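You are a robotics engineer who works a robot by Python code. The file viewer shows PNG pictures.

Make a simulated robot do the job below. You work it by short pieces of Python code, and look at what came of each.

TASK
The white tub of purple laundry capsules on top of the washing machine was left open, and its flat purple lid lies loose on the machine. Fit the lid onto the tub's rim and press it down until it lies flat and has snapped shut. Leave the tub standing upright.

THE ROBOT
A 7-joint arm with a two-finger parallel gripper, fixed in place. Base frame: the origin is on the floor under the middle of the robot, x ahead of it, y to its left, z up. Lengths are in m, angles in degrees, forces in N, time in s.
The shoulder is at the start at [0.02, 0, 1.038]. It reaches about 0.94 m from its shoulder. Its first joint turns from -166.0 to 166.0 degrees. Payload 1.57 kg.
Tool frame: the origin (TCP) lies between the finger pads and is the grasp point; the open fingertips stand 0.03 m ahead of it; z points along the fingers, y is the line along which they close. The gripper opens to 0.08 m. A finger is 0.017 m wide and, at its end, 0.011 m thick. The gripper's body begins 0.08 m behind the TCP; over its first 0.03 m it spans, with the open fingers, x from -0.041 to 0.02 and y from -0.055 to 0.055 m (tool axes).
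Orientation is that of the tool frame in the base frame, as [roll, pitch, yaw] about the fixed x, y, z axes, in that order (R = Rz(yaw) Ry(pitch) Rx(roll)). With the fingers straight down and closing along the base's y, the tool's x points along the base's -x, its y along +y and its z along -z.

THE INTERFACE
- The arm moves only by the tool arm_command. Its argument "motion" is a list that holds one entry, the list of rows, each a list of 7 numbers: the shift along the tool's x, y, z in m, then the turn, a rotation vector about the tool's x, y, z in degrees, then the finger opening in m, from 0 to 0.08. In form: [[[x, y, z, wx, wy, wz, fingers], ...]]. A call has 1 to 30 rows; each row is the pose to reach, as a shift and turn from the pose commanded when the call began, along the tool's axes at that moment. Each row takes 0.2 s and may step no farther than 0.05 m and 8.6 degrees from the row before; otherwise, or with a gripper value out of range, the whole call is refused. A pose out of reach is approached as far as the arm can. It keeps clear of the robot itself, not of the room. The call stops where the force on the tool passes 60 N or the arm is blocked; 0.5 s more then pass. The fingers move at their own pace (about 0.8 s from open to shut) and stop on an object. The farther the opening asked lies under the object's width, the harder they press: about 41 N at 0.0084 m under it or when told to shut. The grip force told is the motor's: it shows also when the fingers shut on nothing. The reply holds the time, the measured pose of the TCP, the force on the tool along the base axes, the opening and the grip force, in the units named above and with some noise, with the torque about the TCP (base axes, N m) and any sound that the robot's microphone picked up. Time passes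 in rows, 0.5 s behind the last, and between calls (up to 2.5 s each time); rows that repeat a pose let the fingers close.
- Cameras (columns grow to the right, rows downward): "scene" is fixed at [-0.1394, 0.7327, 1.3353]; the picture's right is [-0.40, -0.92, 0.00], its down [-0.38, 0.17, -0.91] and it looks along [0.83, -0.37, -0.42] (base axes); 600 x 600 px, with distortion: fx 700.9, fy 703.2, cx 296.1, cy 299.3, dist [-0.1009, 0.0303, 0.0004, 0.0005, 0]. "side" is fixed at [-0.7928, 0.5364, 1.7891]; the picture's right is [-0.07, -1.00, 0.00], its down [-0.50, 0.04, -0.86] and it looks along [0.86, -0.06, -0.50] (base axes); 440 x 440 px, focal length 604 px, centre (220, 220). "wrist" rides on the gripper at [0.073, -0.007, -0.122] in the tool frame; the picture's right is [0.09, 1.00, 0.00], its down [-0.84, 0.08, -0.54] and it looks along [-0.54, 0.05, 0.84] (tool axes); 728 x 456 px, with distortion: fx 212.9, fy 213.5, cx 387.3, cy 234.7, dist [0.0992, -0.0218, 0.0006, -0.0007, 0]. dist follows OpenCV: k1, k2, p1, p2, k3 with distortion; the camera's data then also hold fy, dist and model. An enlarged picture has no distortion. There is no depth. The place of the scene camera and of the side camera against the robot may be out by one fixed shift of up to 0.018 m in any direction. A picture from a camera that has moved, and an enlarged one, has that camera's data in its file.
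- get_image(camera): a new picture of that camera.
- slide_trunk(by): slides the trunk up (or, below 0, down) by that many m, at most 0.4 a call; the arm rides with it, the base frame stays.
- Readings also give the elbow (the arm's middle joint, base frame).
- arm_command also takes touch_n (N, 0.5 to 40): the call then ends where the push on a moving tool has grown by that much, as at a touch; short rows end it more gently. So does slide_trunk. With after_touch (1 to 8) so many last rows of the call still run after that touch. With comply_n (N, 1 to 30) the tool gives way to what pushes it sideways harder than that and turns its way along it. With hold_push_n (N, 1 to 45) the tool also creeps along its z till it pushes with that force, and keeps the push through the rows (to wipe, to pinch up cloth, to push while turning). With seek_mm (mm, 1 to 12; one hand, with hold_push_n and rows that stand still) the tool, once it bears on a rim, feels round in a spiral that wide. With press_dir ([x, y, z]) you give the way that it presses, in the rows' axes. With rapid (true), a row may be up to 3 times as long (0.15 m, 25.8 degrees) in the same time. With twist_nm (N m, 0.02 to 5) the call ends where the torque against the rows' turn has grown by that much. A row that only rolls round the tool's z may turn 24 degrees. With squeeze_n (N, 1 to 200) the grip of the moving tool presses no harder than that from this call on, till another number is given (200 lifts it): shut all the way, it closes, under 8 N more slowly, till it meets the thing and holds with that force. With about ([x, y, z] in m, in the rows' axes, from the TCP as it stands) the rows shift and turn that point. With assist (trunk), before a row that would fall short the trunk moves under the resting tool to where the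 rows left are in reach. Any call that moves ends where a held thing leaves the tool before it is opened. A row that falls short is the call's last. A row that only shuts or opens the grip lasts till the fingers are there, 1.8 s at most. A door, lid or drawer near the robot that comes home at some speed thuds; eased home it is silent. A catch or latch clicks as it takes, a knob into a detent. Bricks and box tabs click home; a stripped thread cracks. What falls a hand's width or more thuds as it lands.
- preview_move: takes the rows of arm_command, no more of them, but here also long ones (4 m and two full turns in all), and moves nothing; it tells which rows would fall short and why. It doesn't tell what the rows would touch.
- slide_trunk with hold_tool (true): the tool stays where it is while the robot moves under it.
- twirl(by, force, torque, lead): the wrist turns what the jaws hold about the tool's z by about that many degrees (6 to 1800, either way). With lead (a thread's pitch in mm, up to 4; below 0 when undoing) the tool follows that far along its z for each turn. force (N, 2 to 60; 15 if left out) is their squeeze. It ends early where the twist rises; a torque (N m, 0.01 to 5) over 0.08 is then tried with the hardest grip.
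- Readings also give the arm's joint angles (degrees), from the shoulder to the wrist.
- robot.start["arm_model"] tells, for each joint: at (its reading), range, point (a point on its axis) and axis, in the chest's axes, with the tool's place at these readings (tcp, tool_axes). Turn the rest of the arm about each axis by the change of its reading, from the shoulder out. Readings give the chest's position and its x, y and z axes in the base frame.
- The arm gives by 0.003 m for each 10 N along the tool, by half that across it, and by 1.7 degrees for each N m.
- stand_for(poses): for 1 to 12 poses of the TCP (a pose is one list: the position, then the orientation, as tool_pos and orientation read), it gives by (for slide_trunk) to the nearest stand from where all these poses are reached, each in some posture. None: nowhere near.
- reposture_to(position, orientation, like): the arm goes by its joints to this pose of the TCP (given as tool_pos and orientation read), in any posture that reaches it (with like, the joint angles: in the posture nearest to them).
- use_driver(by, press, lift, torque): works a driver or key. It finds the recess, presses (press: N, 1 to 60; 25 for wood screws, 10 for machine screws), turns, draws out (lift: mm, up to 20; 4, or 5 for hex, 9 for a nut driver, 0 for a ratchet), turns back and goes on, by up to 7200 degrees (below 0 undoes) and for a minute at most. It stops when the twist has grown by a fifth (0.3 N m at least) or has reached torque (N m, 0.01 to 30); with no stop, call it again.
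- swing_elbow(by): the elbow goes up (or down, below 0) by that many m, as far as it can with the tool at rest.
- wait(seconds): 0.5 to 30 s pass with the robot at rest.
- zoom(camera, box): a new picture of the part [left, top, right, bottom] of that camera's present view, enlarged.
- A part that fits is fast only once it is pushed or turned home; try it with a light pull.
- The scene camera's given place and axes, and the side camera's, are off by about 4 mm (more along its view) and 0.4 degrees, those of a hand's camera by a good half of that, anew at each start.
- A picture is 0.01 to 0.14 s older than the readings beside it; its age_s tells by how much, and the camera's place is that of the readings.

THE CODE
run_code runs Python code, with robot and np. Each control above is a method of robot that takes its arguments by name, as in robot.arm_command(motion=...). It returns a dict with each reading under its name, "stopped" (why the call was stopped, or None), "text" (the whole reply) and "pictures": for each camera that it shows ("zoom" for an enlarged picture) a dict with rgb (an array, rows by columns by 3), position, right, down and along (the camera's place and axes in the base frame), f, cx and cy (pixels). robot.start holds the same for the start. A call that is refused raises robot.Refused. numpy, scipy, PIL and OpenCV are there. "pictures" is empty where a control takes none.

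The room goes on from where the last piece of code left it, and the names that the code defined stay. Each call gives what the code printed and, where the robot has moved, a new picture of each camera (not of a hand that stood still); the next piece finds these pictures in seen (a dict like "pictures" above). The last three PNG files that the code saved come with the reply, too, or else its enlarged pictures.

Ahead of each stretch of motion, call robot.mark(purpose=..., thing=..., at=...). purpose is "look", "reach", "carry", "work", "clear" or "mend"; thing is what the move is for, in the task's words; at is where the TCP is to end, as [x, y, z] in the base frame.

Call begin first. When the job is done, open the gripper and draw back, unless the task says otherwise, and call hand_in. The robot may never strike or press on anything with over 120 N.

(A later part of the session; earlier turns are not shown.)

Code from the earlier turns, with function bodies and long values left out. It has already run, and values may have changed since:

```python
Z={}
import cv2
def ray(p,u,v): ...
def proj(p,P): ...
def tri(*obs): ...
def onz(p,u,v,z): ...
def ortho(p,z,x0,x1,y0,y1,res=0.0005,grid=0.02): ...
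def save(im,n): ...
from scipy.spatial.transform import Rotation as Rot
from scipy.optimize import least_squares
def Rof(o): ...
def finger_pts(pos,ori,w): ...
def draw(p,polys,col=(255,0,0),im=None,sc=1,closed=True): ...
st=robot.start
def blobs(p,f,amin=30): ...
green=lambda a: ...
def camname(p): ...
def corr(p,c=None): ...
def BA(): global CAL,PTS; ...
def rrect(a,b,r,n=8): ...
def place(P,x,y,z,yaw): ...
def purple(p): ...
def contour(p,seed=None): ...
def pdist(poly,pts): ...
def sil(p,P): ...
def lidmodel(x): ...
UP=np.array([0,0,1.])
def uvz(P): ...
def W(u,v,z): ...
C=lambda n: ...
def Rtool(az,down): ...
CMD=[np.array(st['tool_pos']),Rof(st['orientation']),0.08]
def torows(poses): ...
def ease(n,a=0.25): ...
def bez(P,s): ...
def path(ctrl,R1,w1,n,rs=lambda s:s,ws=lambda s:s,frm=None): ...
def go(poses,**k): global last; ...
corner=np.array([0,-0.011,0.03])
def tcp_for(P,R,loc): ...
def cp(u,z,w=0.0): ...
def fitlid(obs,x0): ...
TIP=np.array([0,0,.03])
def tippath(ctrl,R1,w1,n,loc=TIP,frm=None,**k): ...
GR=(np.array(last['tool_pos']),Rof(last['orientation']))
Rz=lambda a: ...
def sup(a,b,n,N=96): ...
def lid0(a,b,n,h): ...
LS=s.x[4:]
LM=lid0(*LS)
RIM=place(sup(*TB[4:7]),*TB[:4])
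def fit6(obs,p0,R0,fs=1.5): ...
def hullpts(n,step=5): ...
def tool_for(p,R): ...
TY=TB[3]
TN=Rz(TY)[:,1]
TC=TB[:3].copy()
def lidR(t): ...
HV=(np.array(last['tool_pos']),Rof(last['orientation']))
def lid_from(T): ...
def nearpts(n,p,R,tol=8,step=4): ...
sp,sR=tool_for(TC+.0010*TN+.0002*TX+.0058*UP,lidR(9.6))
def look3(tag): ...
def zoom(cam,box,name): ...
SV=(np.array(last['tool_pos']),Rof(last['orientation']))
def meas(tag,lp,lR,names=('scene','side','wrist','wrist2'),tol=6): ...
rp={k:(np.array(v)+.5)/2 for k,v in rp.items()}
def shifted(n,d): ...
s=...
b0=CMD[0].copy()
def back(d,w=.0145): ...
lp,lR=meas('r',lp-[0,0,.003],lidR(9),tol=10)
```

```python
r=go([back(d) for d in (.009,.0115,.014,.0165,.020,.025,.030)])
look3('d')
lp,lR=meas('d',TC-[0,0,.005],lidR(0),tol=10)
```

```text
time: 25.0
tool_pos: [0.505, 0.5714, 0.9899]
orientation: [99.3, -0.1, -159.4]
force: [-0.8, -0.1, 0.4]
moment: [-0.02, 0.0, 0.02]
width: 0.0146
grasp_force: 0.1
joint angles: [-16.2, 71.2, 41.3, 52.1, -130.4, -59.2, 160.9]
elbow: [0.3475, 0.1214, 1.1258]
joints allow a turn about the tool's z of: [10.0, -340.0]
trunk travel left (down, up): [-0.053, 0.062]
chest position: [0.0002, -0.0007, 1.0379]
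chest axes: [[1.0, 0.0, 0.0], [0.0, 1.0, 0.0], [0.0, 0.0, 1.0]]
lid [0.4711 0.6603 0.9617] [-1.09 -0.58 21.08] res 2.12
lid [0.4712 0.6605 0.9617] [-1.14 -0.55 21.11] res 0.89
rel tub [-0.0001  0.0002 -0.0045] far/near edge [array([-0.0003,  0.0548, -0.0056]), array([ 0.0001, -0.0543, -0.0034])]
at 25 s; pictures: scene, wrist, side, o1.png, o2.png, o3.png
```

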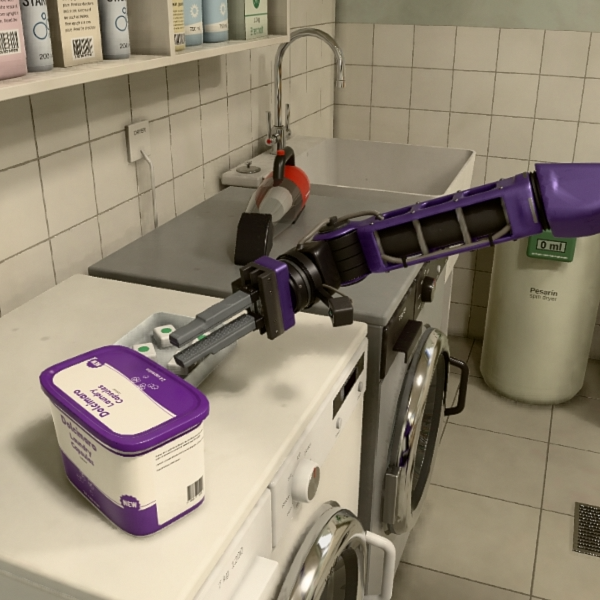

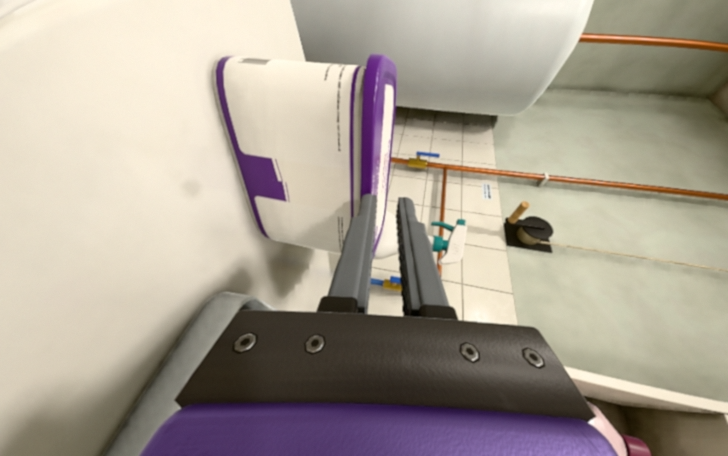

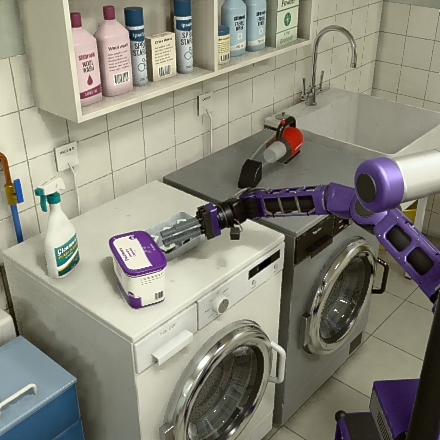

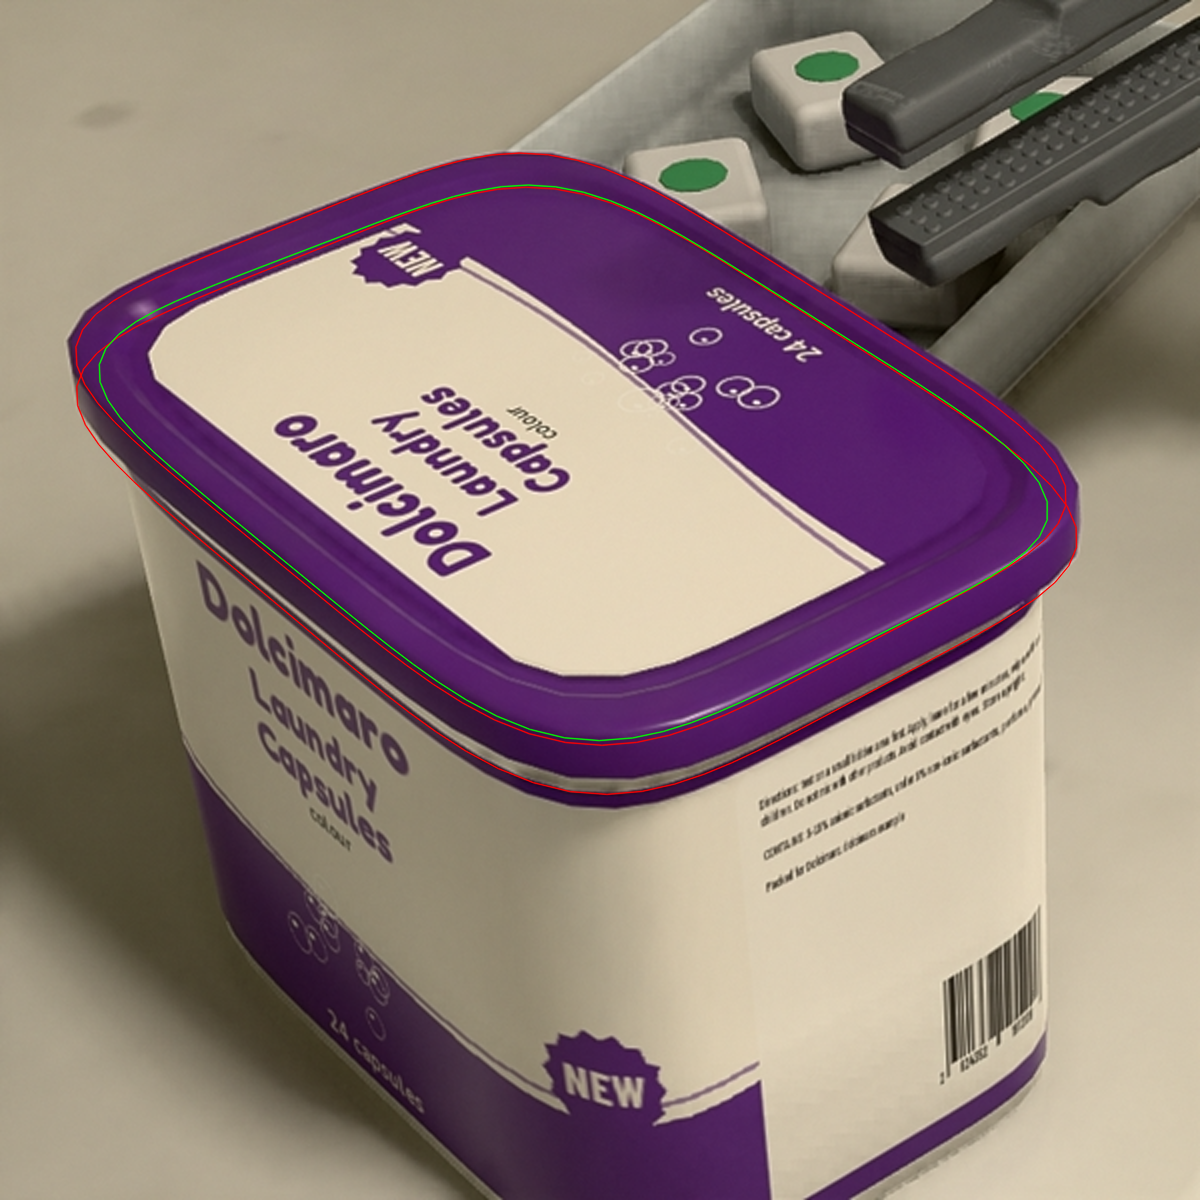

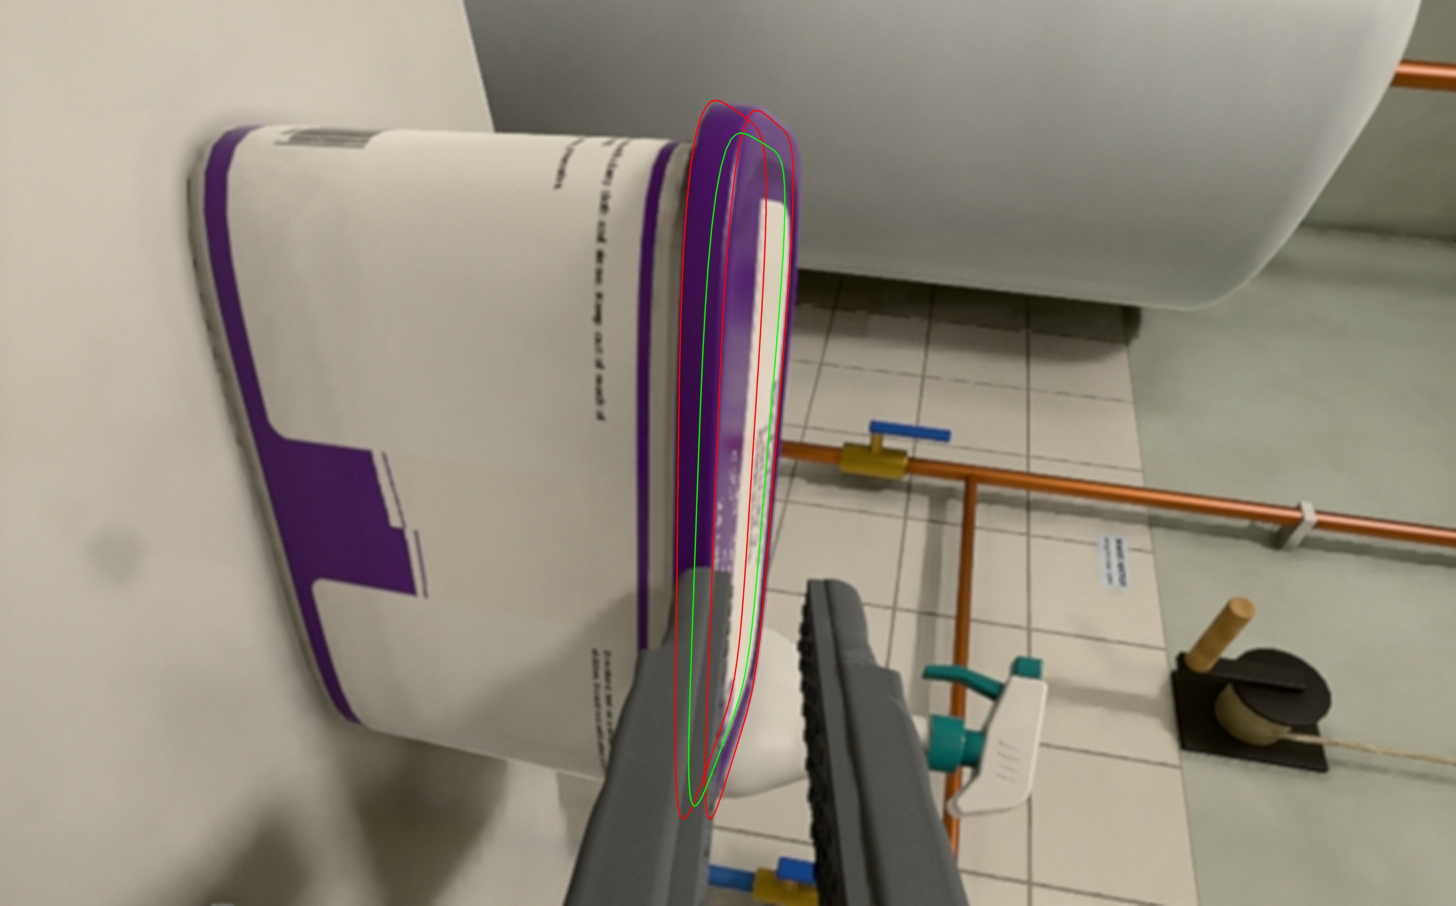

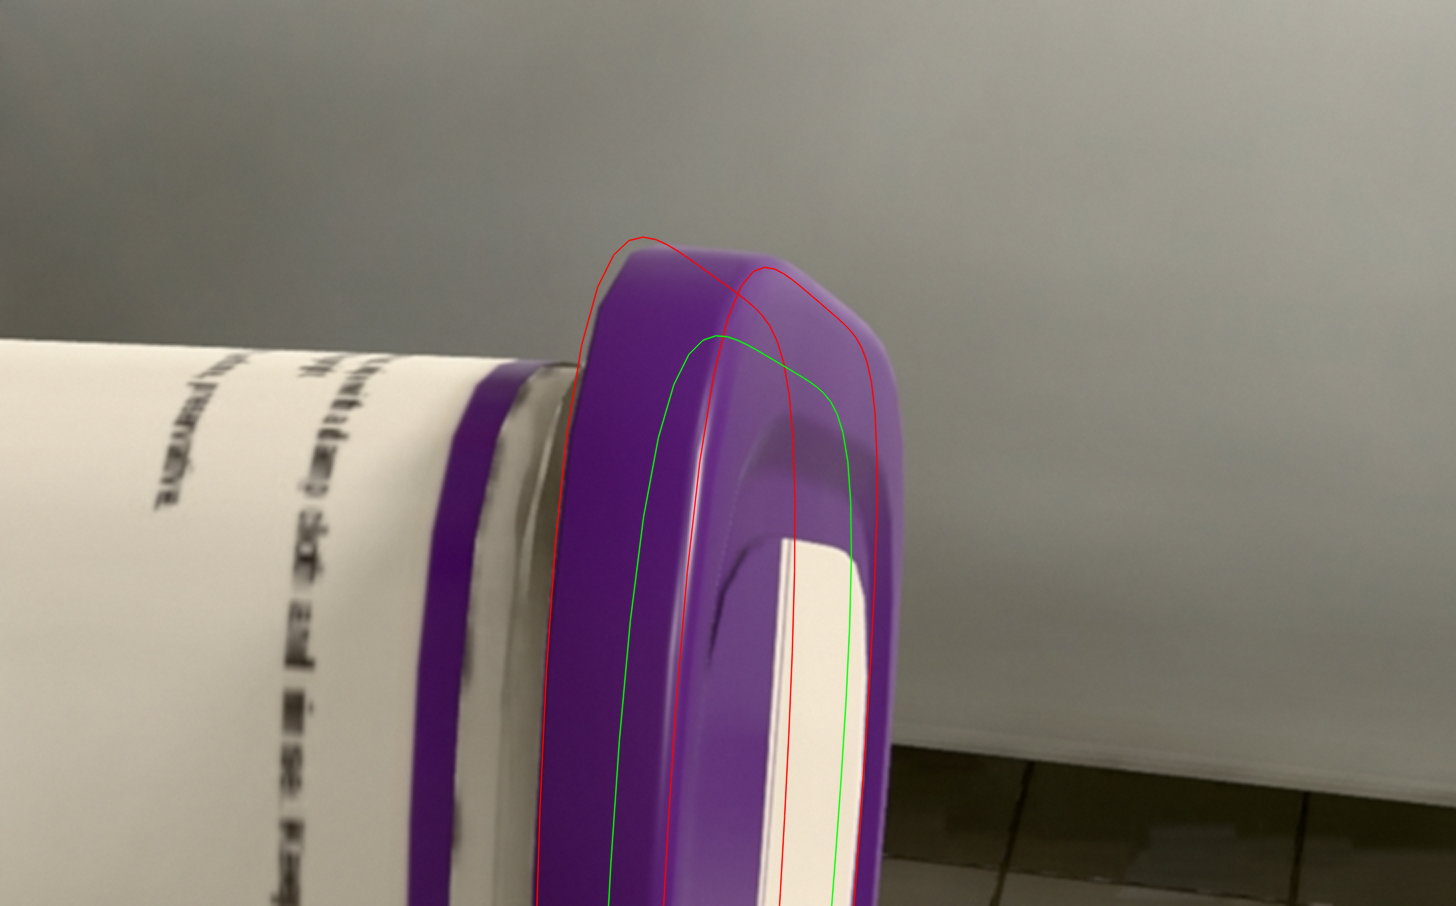

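```python
lp,lR=meas('d',TC-[0,0,.0028],lidR(0),tol=4)
for f in ('o1','o2','o3'):
    import os;os.remove(f+'.png')
AM=st['arm_model']
def FK(q,chest=np.array([0,0,1.038])):
    R=np.eye(3);t=np.zeros(3);J=[]
    for i in range(7):
        a=np.array(AM['axis'][i]);a=a/np.linalg.norm(a);p=np.array(AM['point'][i]);J.append(R@p+t+chest)
        Ri=Rot.from_rotvec(a*np.radians(q[i]-AM['at'][i])).as_matrix()
        t=t+R@(p-Ri@p);R=R@Ri
    return R@np.array(AM['tcp'])+t+chest,R@np.array(AM['tool_axes']).T,np.array(J)
q0=np.array(last['joint angles']);print(FK(q0)[0],last['tool_pos'])
lo,hi=np.array(AM['range']).T
tgt=TC+[0,0,.005]
for dn in (30,40,50,58):
  for seed in (q0,np.array([-50,60,10,40,-20,50,80.]),np.array([-45,65,70,40,-90,40,130.])):
    def f(q):
        p,R,J=FK(q);return np.r_[(p+R@TIP-tgt)*1000,(np.degrees(np.arcsin(-R[2,2]))-dn),(q-q0)*np.array([2,2,1,1,1,1,.7])*.01]
    s=least_squares(f,seed,bounds=(lo+8,hi-8));p,R,J=FK(s.x)
    print(dn,s.x.round(0),'az',np.degrees(np.arctan2(R[1,2],R[0,2])).round(0),'err',s.fun[:4].round(1),'y',R[:,1].round(2),'elbow',J[3].round(2))
```

```text
lid [0.4719 0.6599 0.9624] [ 0.12  0.03 21.13] res 0.87
lid [0.4719 0.6599 0.9624] [ 0.12  0.04 21.14] res 0.89
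rel tub [ 0.0003 -0.0005 -0.0038] far/near edge [array([ 0.0001,  0.054 , -0.0037]), array([ 0.0006, -0.0551, -0.0039])]
[0.50430692 0.57053177 0.98963665] [0.505, 0.5714, 0.9899]
30 [ -28.   66.   36.   47. -151.  -49.  161.] az 105.0 err [-0. -0. -0. -0.] y [-0.53  0.33  0.78] elbow [0.31 0.18 1.16]
30 [ -28.   66.   36.   47. -151.  -49.  161.] az 105.0 err [-0. -0. -0. -0.] y [-0.53  0.33  0.78] elbow [0.31 0.18 1.16]
30 [ -28.   66.   36.   47. -151.  -49.  161.] az 105.0 err [-0. -0. -0. -0.] y [-0.53  0.33  0.78] elbow [0.31 0.18 1.16]
40 [ -34.   63.   27.   42. -156.  -52.  161.] az 102.0 err [-0. -0. -0. -0.] y [-0.7   0.37  0.61] elbow [0.29 0.2  1.17]
40 [-22.  60.  61.  73. -84.  31. 161.] az 61.0 err [-0. -0. -0. -0.] y [0.69 0.26 0.67] elbow [0.3  0.15 1.2 ]
40 [-22.  60.  61.  73. -84.  31. 161.] az 61.0 err [-0. -0. -0. -0.] y [0.69 0.26 0.67] elbow [0.3  0.15 1.2 ]
50 [ -43.   63.   11.   34. -156.  -60.  161.] az 98.0 err [-0. -0. -0. -0.] y [-0.82  0.39  0.42] elbow [0.26 0.24 1.17]
50 [-27.  64.  66.  61. -75.  48. 161.] az 59.0 err [-0. -0. -0. -0.] y [0.86 0.16 0.49] elbow [0.3  0.18 1.18]
50 [-27.  64.  66.  61. -75.  48. 161.] az 59.0 err [-0. -0. -0. -0.] y [0.86 0.16 0.49] elbow [0.3  0.18 1.18]
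58 [ -50.   66.   -2.   25. -156.  -66.  161.] az 90.0 err [-0. -0. -0. -0.] y [-0.89  0.38  0.24] elbow [0.24 0.26 1.15]
58 [-34.  68.  69.  46. -72.  61. 161.] az 57.0 err [-0. -0. -0. -0.] y [0.94 0.05 0.35] elbow [0.28 0.21 1.16]
58 [-34.  68.  69.  46. -72.  61. 161.] az 57.0 err [-0. -0. -0. -0.] y [0.94 0.05 0.35] elbow [0.28 0.21 1.16]
at 25 s; pictures: none, as the robot has not moved
```

```python
LD=(lp.copy(),lR.copy())
def ik(p,R,seed):
    def f(q):
        a,B,_=FK(q);return np.r_[(a-p)*1000,Rot.from_matrix(R.T@B).as_rotvec(degrees=True)*3,(q-seed)*.01]
    s=least_squares(f,np.clip(seed,lo+3,hi-3),bounds=(lo+2,hi-2));return s.x,np.abs(s.fun[:6]).max()
opts={}
for az,dn in ((100,48),(92,54),(85,56),(65,58)):
    R1=Rtool(az,dn);c0=CMD[0]+CMD[1]@corner;e=TC+[0,0,.016]
    P=tippath([c0+[0,0,.045],e+[0,0,.035]-.01*TN,e],R1,0.0,15,loc=corner,rs=lambda s:s/.9)
    q=q0.copy();errs=[]
    for p,R,w in P: q,er=ik(p,R,q);errs.append(er)
    opts[(az,dn)]=P
    print(az,dn,q.round(0),round(max(errs),1),robot.preview_move(motion=[torows(P+[(P[-1][0]-[0,0,.028],R1,0)])])['text'])
```

```text
100 48 [-64.  58. -41.  59. -90. -61. 170.] 29.3 would fall short: row 8, 9, 10, 11, 12, 13, 14, 15, 16 (row 8: joint 7 at its end (1 is at the shoulder); short by 0.012 m and 4.0 degrees; another posture of the arm reaches the last pose; with assist the robot looks for a place from which the rows are in reach)
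92 54 [-68.  54. -41.  66. -90. -52. 170.] 45.8 would fall short: row 7, 8, 9, 10, 11, 12, 13, 14, 15, 16 (row 7: joint 7 at its end (1 is at the shoulder); short by 0.01 m and 4.0 degrees; another posture of the arm reaches the last pose; with assist the robot looks for a place from which the rows are in reach)
85 56 [-68.  51. -35.  71. -90. -43. 170.] 57.5 would fall short: row 7, 8, 9, 10, 11, 12, 13, 14, 15, 16 (row 7: joint 7 at its end (1 is at the shoulder); short by 0.012 m and 6.0 degrees; another posture of the arm reaches the last pose; with assist the robot looks for a place from which the rows are in reach)
65 58 [-51.  43.   5.  80. -90.  -3. 170.] 76.9 would fall short: row 6, 7, 8, 9, 10, 11, 12, 13, 14, 15, 16 (row 6: joint 7 at its end (1 is at the shoulder); short by 0.004 m and 2.0 degrees; another posture of the arm reaches the last pose; with assist the robot looks for a place from which the rows are in reach)
at 25 s; pictures: scene, wrist, side
```

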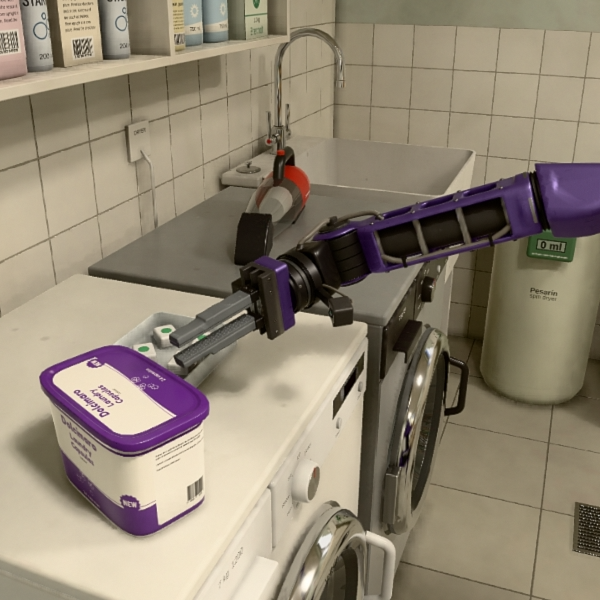

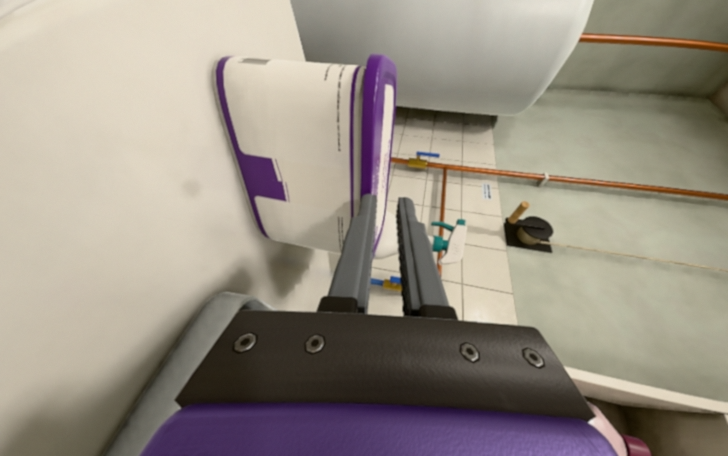

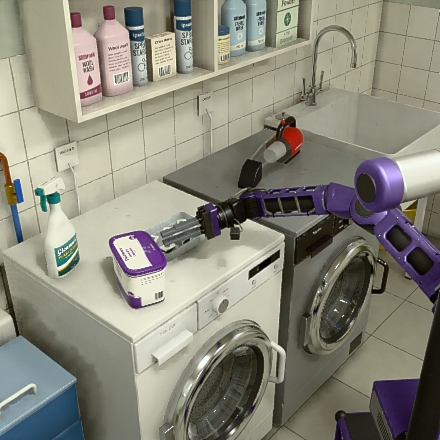

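```python
def Rside(az,dn): return Rtool(az,dn)@Rot.from_euler('z',-90,degrees=True).as_matrix()
edge=np.array([.0085,0,.03])
for az,dn in ((98,45),(95,48),(92,52),(90,45)):
    R1=Rside(az,dn);c0=CMD[0]+CMD[1]@edge;e=TC+[0,0,.018]
    P=tippath([c0+[0,0,.04],e+[0,0,.04]-.01*TN,e],R1,0.045,20,loc=edge,rs=lambda s:s/.9,ws=lambda s:(s-.4)/.5)
    q=q0.copy();errs=[];mz=[]
    for p,R,w in P:
        q,er=ik(p,R,q);errs.append(er)
        mz.append(min(f[:,2].min() for f in finger_pts(p,Rot.from_matrix(R).as_euler('xyz',degrees=True),w)))
    opts[(az,dn)]=P
    print(az,dn,R1[:,1].round(2),q.round(0),round(max(errs),1),np.round(mz,3),robot.preview_move(motion=[torows(P+[(P[-1][0]-[0,0,.03],R1,.045)])])['text'])
```

```text
98 45 [-0.99 -0.14  0.  ] [ -38.   61.   23.   39. -162.  -54.  120.] 0.0 [0.966 0.968 0.972 0.977 0.983 0.989 0.993 0.997 1.    1.001 1.001 1.001
 1.    0.999 0.997 0.995 0.991 0.987 0.985 0.984] every row is in reach
95 48 [-1.   -0.09  0.  ] [ -41.   61.   18.   38. -162.  -55.  124.] 0.0 [0.966 0.968 0.972 0.977 0.983 0.989 0.993 0.997 1.    1.001 1.001 1.001
 1.    0.999 0.997 0.995 0.991 0.987 0.985 0.984] every row is in reach
92 52 [-1.   -0.03  0.  ] [ -45.   62.   11.   33. -162.  -59.  130.] 0.0 [0.966 0.968 0.972 0.977 0.983 0.989 0.993 0.997 1.    1.001 1.001 1.001
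 1.    0.999 0.997 0.995 0.991 0.987 0.985 0.984] every row is in reach
90 45 [-1.  0.  0.] [ -39.   56.   21.   49. -162.  -44.  126.] 0.0 [0.966 0.968 0.972 0.977 0.983 0.989 0.993 0.997 1.    1.001 1.001 1.001
 1.    0.999 0.997 0.995 0.991 0.987 0.985 0.984] every row is in reach
at 25 s; pictures: scene, wrist, side
```

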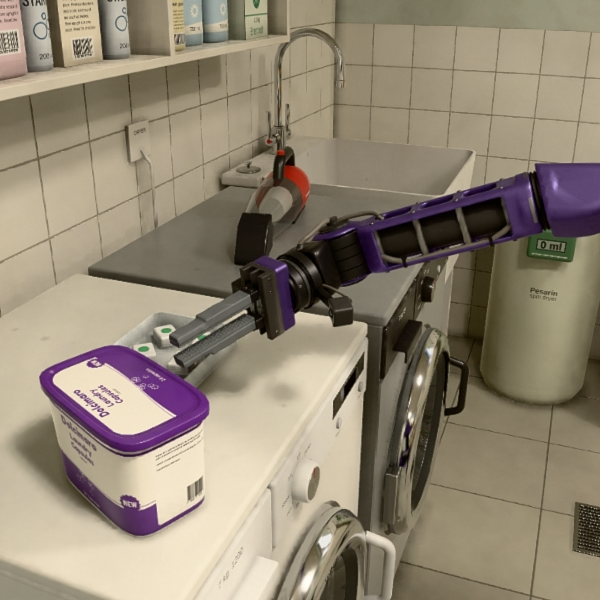

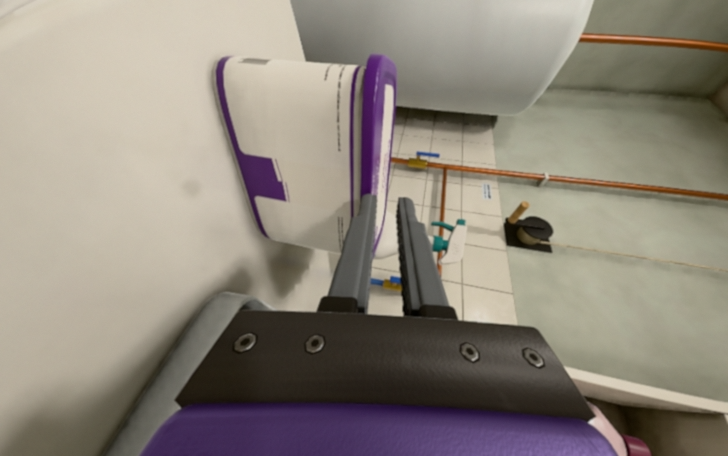

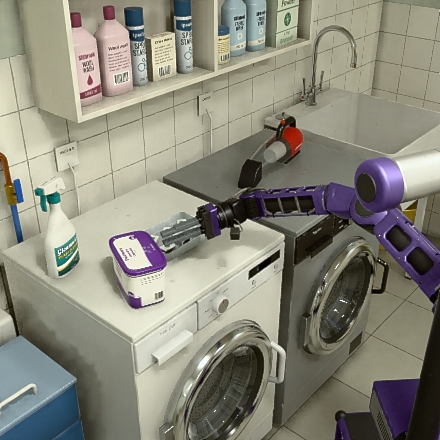

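```python
P=opts[(92,52)];RPp=P[-1][1]
robot.mark(purpose='reach',thing='flat purple lid',at=(P[-1][0]-[0,0,.014]).tolist())
r=go(P)
if not r['stopped'] and np.linalg.norm(np.array(r['tool_pos'])-P[-1][0])<.004:
    p1=CMD[0].copy()
    r=go([(p1-h*UP,RPp,.045) for h in (.004,.008,.011,.013,.015,.0165,.018)],touch_n=4)
print('edge',((np.array(last['tool_pos'])+Rof(last['orientation'])@edge-TC)@Rz(TY)).round(4))
zoom('scene',[30,320,230,520],'t_scene')
```

```text
time: 29.2
tool_pos: [0.4715, 0.6492, 1.0139]
orientation: [180.0, 37.8, -88.0]
force: [0.4, 0.0, 0.1]
moment: [0.01, 0.01, -0.01]
width: 0.0443
grasp_force: 0.1
joint angles: [-50.5, 61.8, -8.2, 31.9, -142.8, -61.9, 125.6]
elbow: [0.2335, 0.2525, 1.1784]
joints allow a turn about the tool's z of: [50.0, -300.0]
trunk travel left (down, up): [-0.053, 0.062]
chest position: [-0.0005, -0.0005, 1.0379]
chest axes: [[1.0, 0.0, -0.0001], [0.0, 1.0, 0.0], [0.0001, 0.0, 1.0]]
time: 31.4
tool_pos: [0.4723, 0.6492, 1.0003]
orientation: [-179.9, 37.8, -88.0]
force: [-0.2, 0.2, 0.6]
moment: [0.02, 0.01, 0.0]
width: 0.0443
grasp_force: 0.1
joint angles: [-50.7, 61.6, -8.2, 34.6, -142.0, -59.7, 123.9]
elbow: [0.2322, 0.2537, 1.1776]
joints allow a turn about the tool's z of: [50.0, -300.0]
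trunk travel left (down, up): [-0.053, 0.062]
chest position: [-0.0005, -0.0005, 1.0379]
chest axes: [[1.0, 0.0, 0.0], [0.0, 1.0, 0.0], [0.0, 0.0, 1.0]]
stopped in row 7: the force on the tool changed by as much as was asked; the commanded pose now lies on the row's line, as far along as the tool got
edge [0.0007 0.0003 0.0052]
at 31 s; pictures: scene, wrist, side, 082_zoom.png
```

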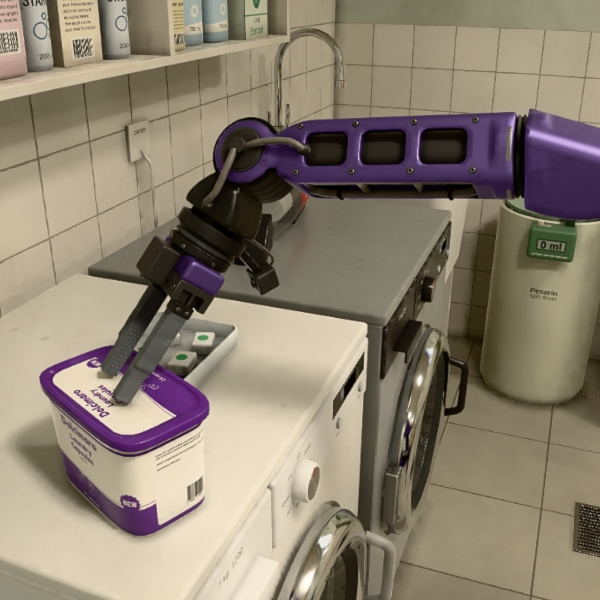

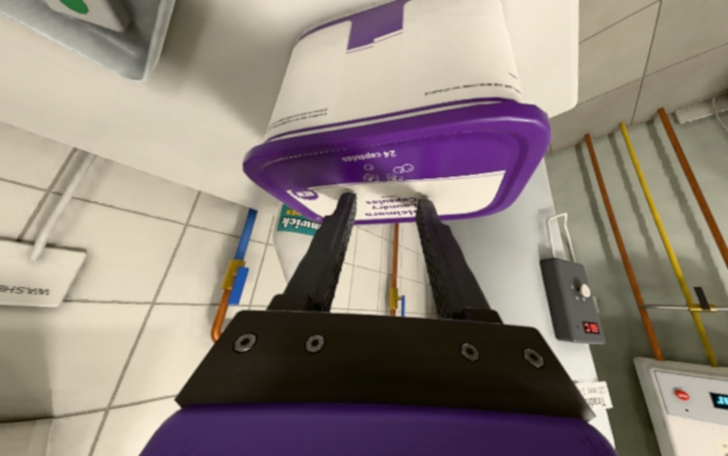

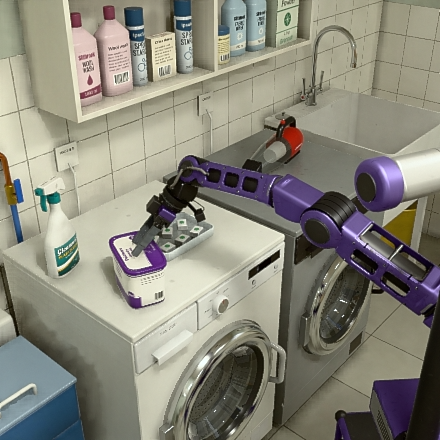

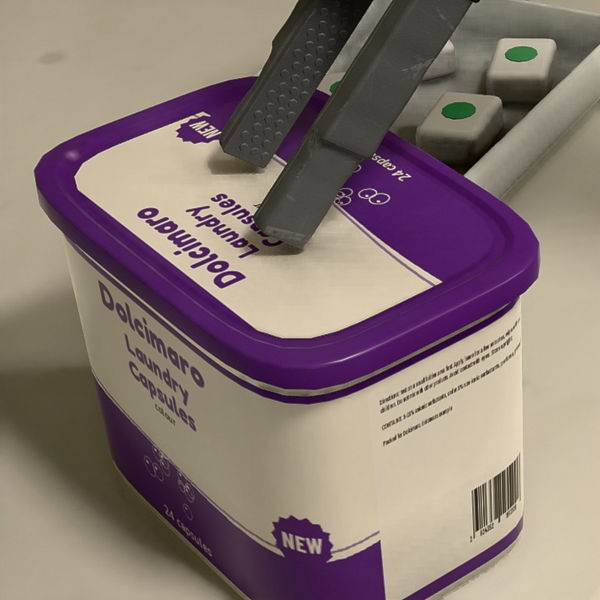

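```python
zoom('scene',[100,400,215,480],'t_close')
CMD[1]=RPp;pc=CMD[0].copy();hd=np.array([np.cos(np.radians(92)),np.sin(np.radians(92)),0])
def pr(h,k=.12): return (pc-h*UP+k*h*hd,RPp,.045)
robot.mark(purpose='work',thing='flat purple lid',at=(pc-.004*UP).tolist())
r=go([pr(h) for h in np.linspace(.001,.008,7)])
zoom('scene',[100,400,215,480],'p_close');zoom('scene',[30,320,230,520],'p_scene')
```

```text
time: 32.8
tool_pos: [0.4719, 0.649, 0.9982]
orientation: [-179.9, 38.4, -87.9]
force: [0.3, -1.3, 13.1]
moment: [0.13, 0.09, 0.05]
width: 0.0443
grasp_force: 0.1
joint angles: [-50.6, 61.5, -8.0, 35.5, -141.5, -58.8, 123.2]
elbow: [0.234, 0.2553, 1.1782]
joints allow a turn about the tool's z of: [50.0, -300.0]
trunk travel left (down, up): [-0.053, 0.062]
chest position: [-0.0002, -0.0025, 1.0386]
chest axes: [[1.0, 0.0, 0.0006], [0.0, 1.0, 0.0009], [-0.0006, -0.0009, 1.0]]
at 33 s; pictures: scene, wrist, side, 084_zoom.png, 086_zoom.png, 087_zoom.png
```

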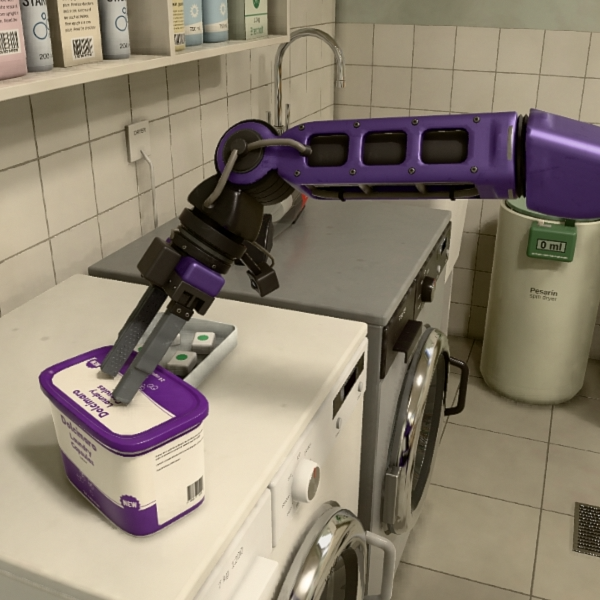

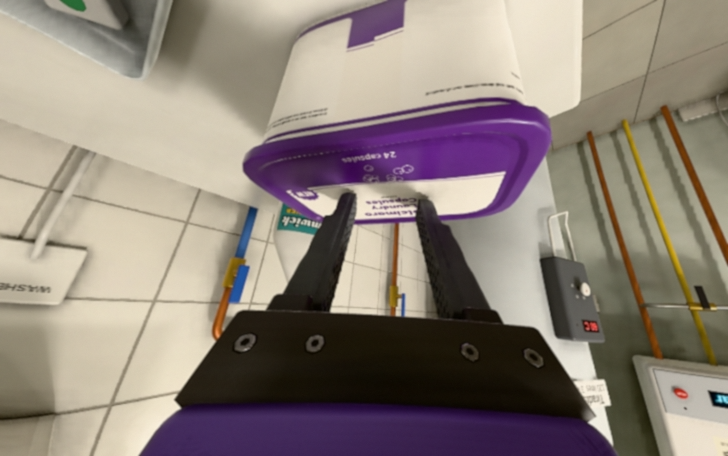

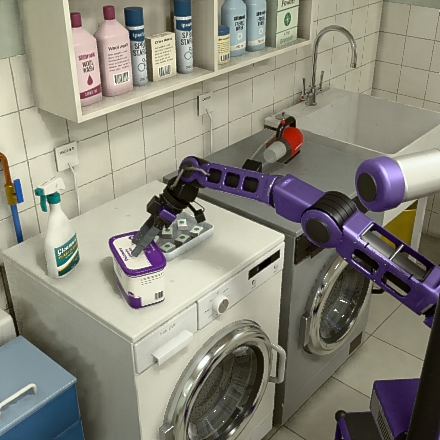

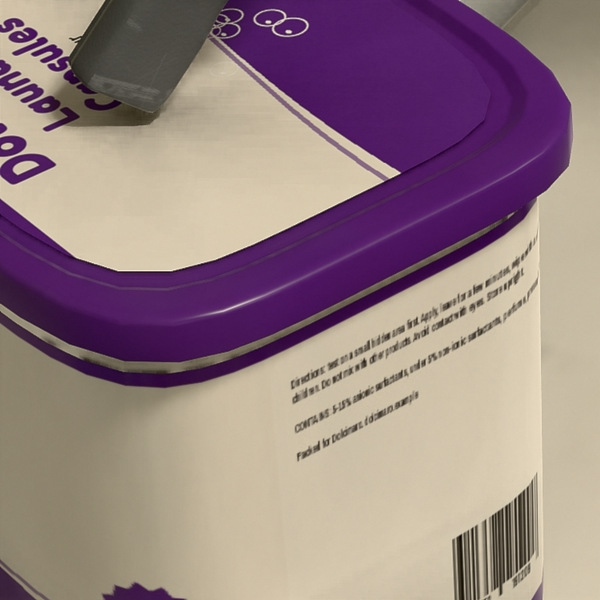

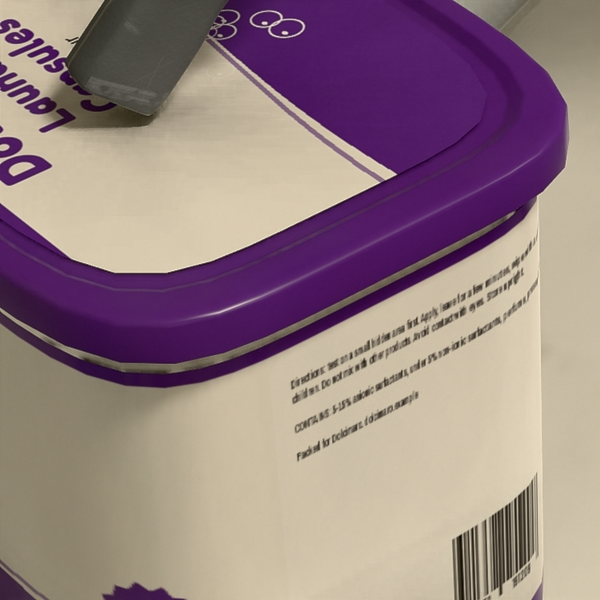

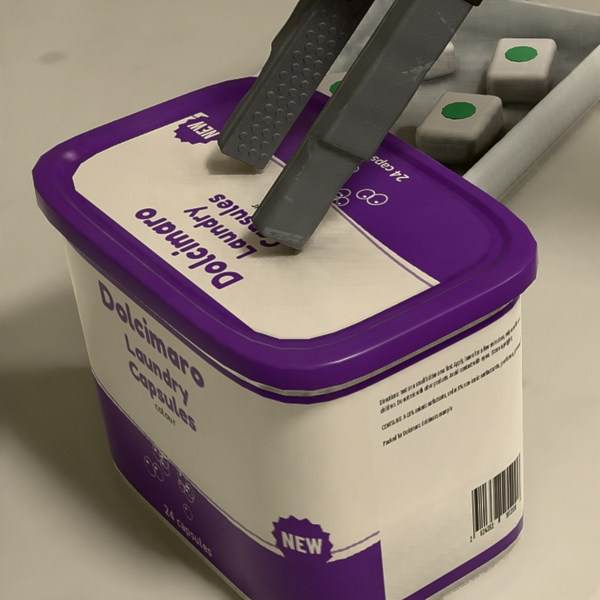

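```python
pc=CMD[0].copy()
r=go([pr(h,.04) for h in np.linspace(.0015,.011,7)])
zoom('scene',[100,400,215,480],'p2_close');zoom('scene',[30,320,230,520],'p2_scene')
```

```text
time: 34.5
tool_pos: [0.4705, 0.6491, 0.9968]
orientation: [-179.8, 39.2, -87.8]
force: [-2.7, -2.3, 27.6]
moment: [0.2, 0.2, 0.02]
width: 0.0443
grasp_force: 0.2
joint angles: [-50.5, 61.0, -7.6, 37.0, -140.6, -57.5, 122.0]
elbow: [0.2342, 0.2523, 1.1826]
joints allow a turn about the tool's z of: [50.0, -300.0]
trunk travel left (down, up): [-0.053, 0.062]
chest position: [-0.0006, -0.0012, 1.039]
chest axes: [[1.0, 0.0, 0.0015], [0.0, 1.0, 0.0023], [-0.0015, -0.0023, 1.0]]
heard: snap
at 34 s; pictures: scene, wrist, side, 090_zoom.png, 091_zoom.png
```

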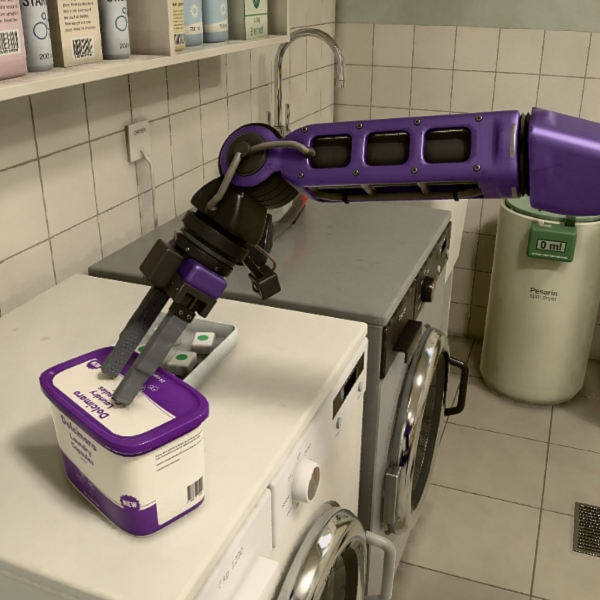

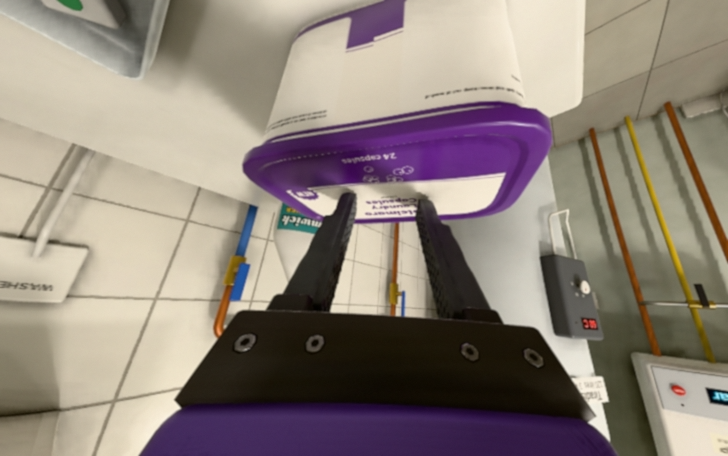

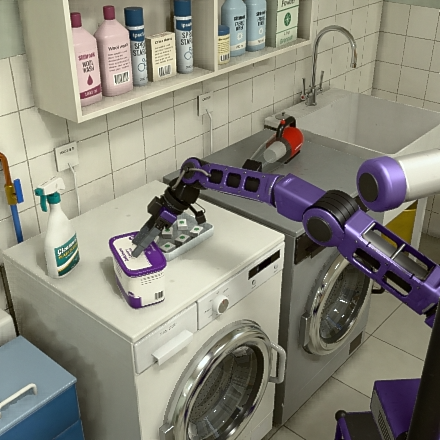

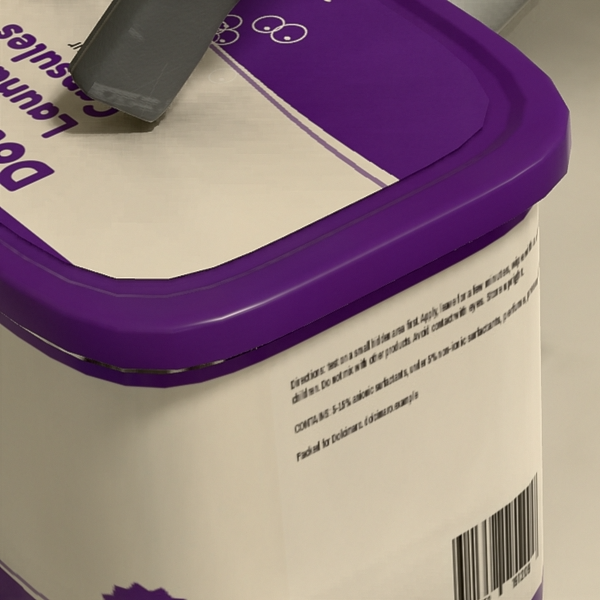

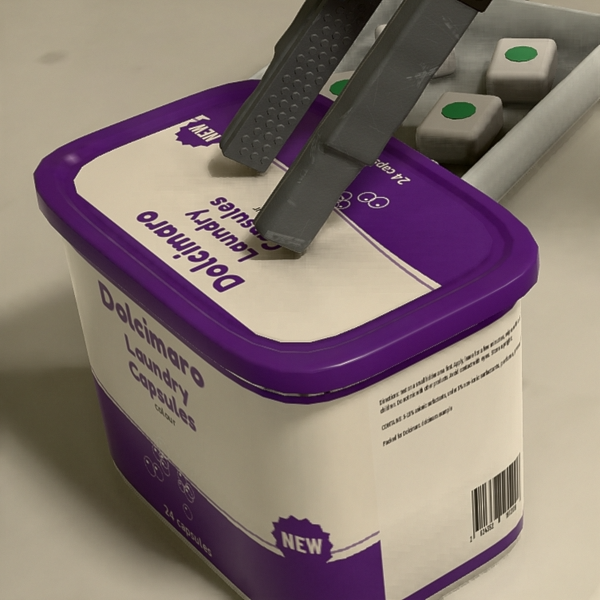

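```python
def shift(a,b,u,v,h=22):
    A=cv2.cvtColor(Z[a]['rgb'],cv2.COLOR_RGB2GRAY).astype(np.float32);B=cv2.cvtColor(Z[b]['rgb'],cv2.COLOR_RGB2GRAY).astype(np.float32)
    m=9;T=cv2.resize(A[v-h:v+h,u-h:u+h],None,fx=5,fy=5,interpolation=cv2.INTER_CUBIC);I=cv2.resize(B[v-h-m:v+h+m,u-h-m:u+h+m],None,fx=5,fy=5,interpolation=cv2.INTER_CUBIC)
    _,q,_,l=cv2.minMaxLoc(cv2.matchTemplate(I,T,cv2.TM_CCOEFF_NORMED));return (np.array(l)/5-m).round(1),round(q,2)
spots={'far-left corner':(80,180),'near corner':(285,330),'right label':(432,281),'right corner':(520,228),'NEW':(185,125),'top corner':(225,92),'tub':(302,545)}
for b in ('p_scene','p2_scene'):
    print(b,{k:shift('d_scene',b,*uv) for k,uv in spots.items()})
print('px per mm down',(proj(C('d_scene'),TC-[0,0,.001])-proj(C('d_scene'),TC)).round(2))
zoom('wrist',[225,70,565,240],'p2_wrist');zoom('side',[98,215,183,300],'p2_side')
```

```text
p_scene {'far-left corner': (array([-1.8,  0.6]), 1.0), 'near corner': (array([-1.6,  1.2]), 1.0), 'right label': (array([-2.2,  1. ]), 1.0), 'right corner': (array([-1.8,  1.4]), 0.92), 'NEW': (array([-1.8,  0.6]), 1.0), 'top corner': (array([-1.8,  0.6]), 0.99), 'tub': (array([0., 0.]), 1.0)}
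p2_scene {'far-left corner': (array([-0.4,  3.6]), 1.0), 'near corner': (array([0.2, 4.6]), 1.0), 'right label': (array([-0.8,  4.2]), 1.0), 'right corner': (array([-0.4,  4.6]), 0.92), 'NEW': (array([-0.4,  3.4]), 1.0), 'top corner': (array([-0.4,  3.2]), 0.99), 'tub': (array([-0.2,  0. ]), 1.0)}
px per mm down [[0.32 2.56]]
at 34 s; pictures: 093_zoom.png, 094_zoom.png
```

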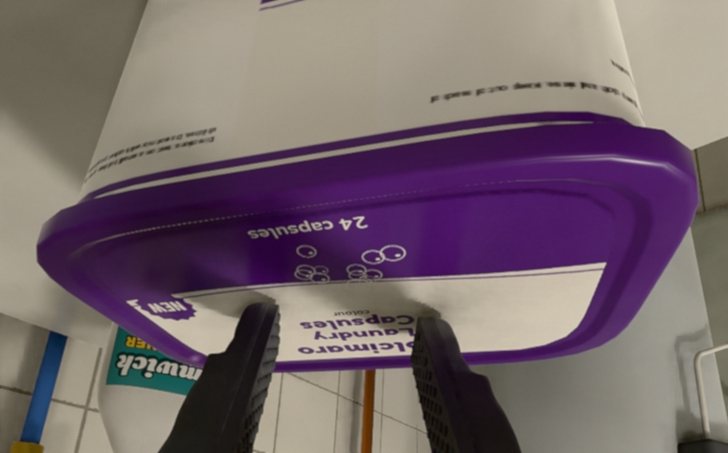

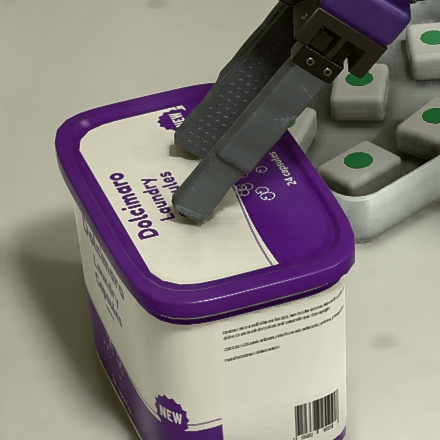

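```python
pc=CMD[0].copy()
r=go([pr(h,.0) for h in (.002,.004,.006,.007)])
zoom('scene',[30,320,230,520],'p3_scene')
print({k:shift('d_scene','p3_scene',*uv) for k,uv in spots.items()})
```

```text
time: 35.3
tool_pos: [0.4705, 0.649, 0.9967]
orientation: [-179.8, 39.5, -87.8]
force: [-3.7, -5.4, 34.7]
moment: [0.27, 0.33, 0.01]
width: 0.0443
grasp_force: 0.1
joint angles: [-50.4, 60.9, -7.5, 37.5, -140.2, -57.0, 121.5]
elbow: [0.2342, 0.2523, 1.1826]
joints allow a turn about the tool's z of: [50.0, -300.0]
trunk travel left (down, up): [-0.053, 0.062]
chest position: [-0.001, -0.0016, 1.039]
chest axes: [[1.0, 0.0, 0.002], [0.0, 1.0, 0.0029], [-0.002, -0.0029, 1.0]]
{'far-left corner': (array([-0.6,  3.6]), 1.0), 'near corner': (array([-0.2,  4.6]), 1.0), 'right label': (array([-1. ,  4.2]), 1.0), 'right corner': (array([-0.6,  4.4]), 0.92), 'NEW': (array([-0.4,  3.4]), 1.0), 'top corner': (array([-0.4,  3.2]), 0.99), 'tub': (array([-0.2,  0. ]), 1.0)}
at 35 s; pictures: scene, wrist, side, 096_zoom.png
```

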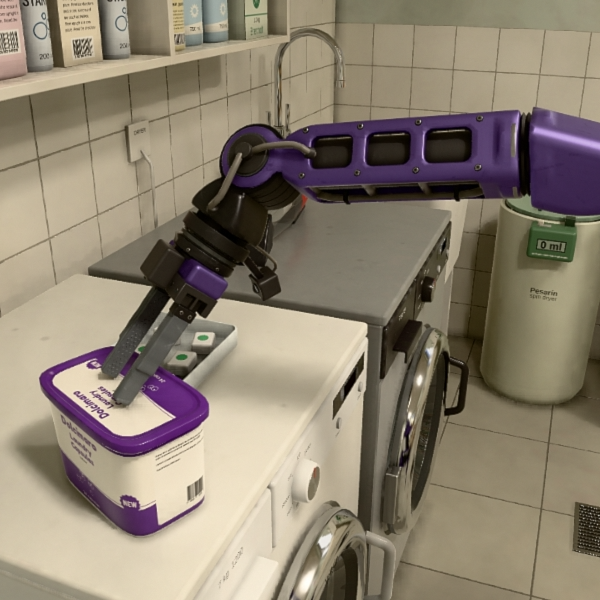

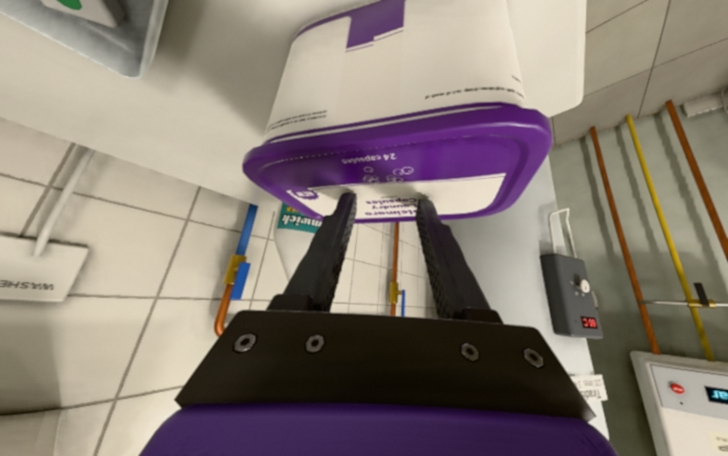

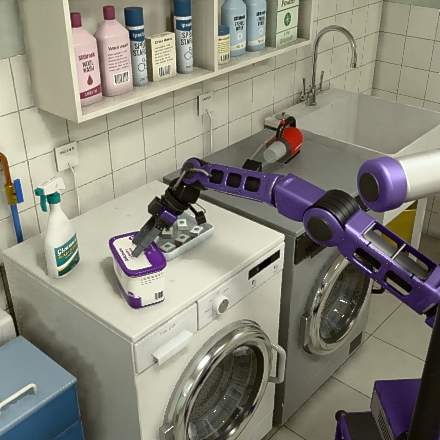

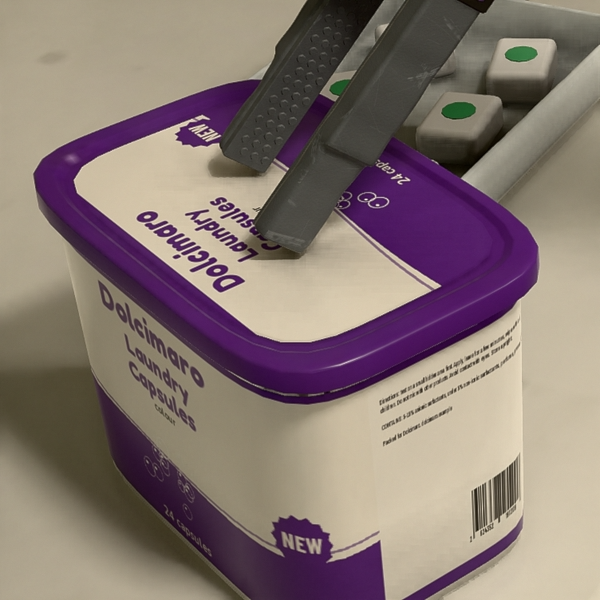

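```python
pc=CMD[0].copy();rad=np.array([.45,.49,0]);rad/=np.linalg.norm(rad)
P=[(pc+h*UP-.05*h*hd,RPp,.045) for h in (.003,.008,.014,.021,.029)]
e=P[-1][0]+.09*UP-.12*rad
sv=np.cumsum([.08,.11,.13,.14,.14,.14,.12,.09,.05])
P+=[(bez([P[4][0],P[4][0]+.06*UP-.01*rad,e],s),RPp,.045+.035*min(1,max(0,(s-.1)/.6))) for s in sv]
t=robot.preview_move(motion=[torows(P)])['text'];print(t)
if 'every row' in t:
    robot.mark(purpose='clear',thing='flat purple lid',at=e.tolist())
    r=go(P)
    zoom('scene',[30,320,230,520],'e_scene');zoom('side',[98,215,183,300],'e_side')
    print({k:shift('d_scene','e_scene',*uv) for k,uv in spots.items()})
```

```text
every row is in reach
time: 38.5
tool_pos: [0.3906, 0.5582, 1.0943]
orientation: [-180.0, 38.0, -88.1]
force: [0.2, 0.6, -0.1]
moment: [-0.02, 0.01, -0.01]
width: 0.0796
grasp_force: 0.0
joint angles: [-53.3, 31.3, -7.8, 74.2, -141.2, -51.9, 117.3]
elbow: [0.1519, 0.1725, 1.327]
joints allow a turn about the tool's z of: [60.0, -300.0]
trunk travel left (down, up): [-0.053, 0.062]
chest position: [0.0016, 0.0001, 1.0375]
chest axes: [[1.0, 0.0, 0.0001], [0.0, 1.0, 0.0001], [-0.0001, -0.0001, 1.0]]
{'far-left corner': (array([-0.4,  3.4]), 1.0), 'near corner': (array([-0.8,  4. ]), 1.0), 'right label': (array([-1. ,  3.8]), 1.0), 'right corner': (array([-0.4,  4.6]), 0.88), 'NEW': (array([-0.4,  3.2]), 1.0), 'top corner': (array([-0.4,  3.2]), 1.0), 'tub': (array([-0.2,  0. ]), 1.0)}
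at 39 s; pictures: scene, wrist, side, 100_zoom.png, 101_zoom.png
```

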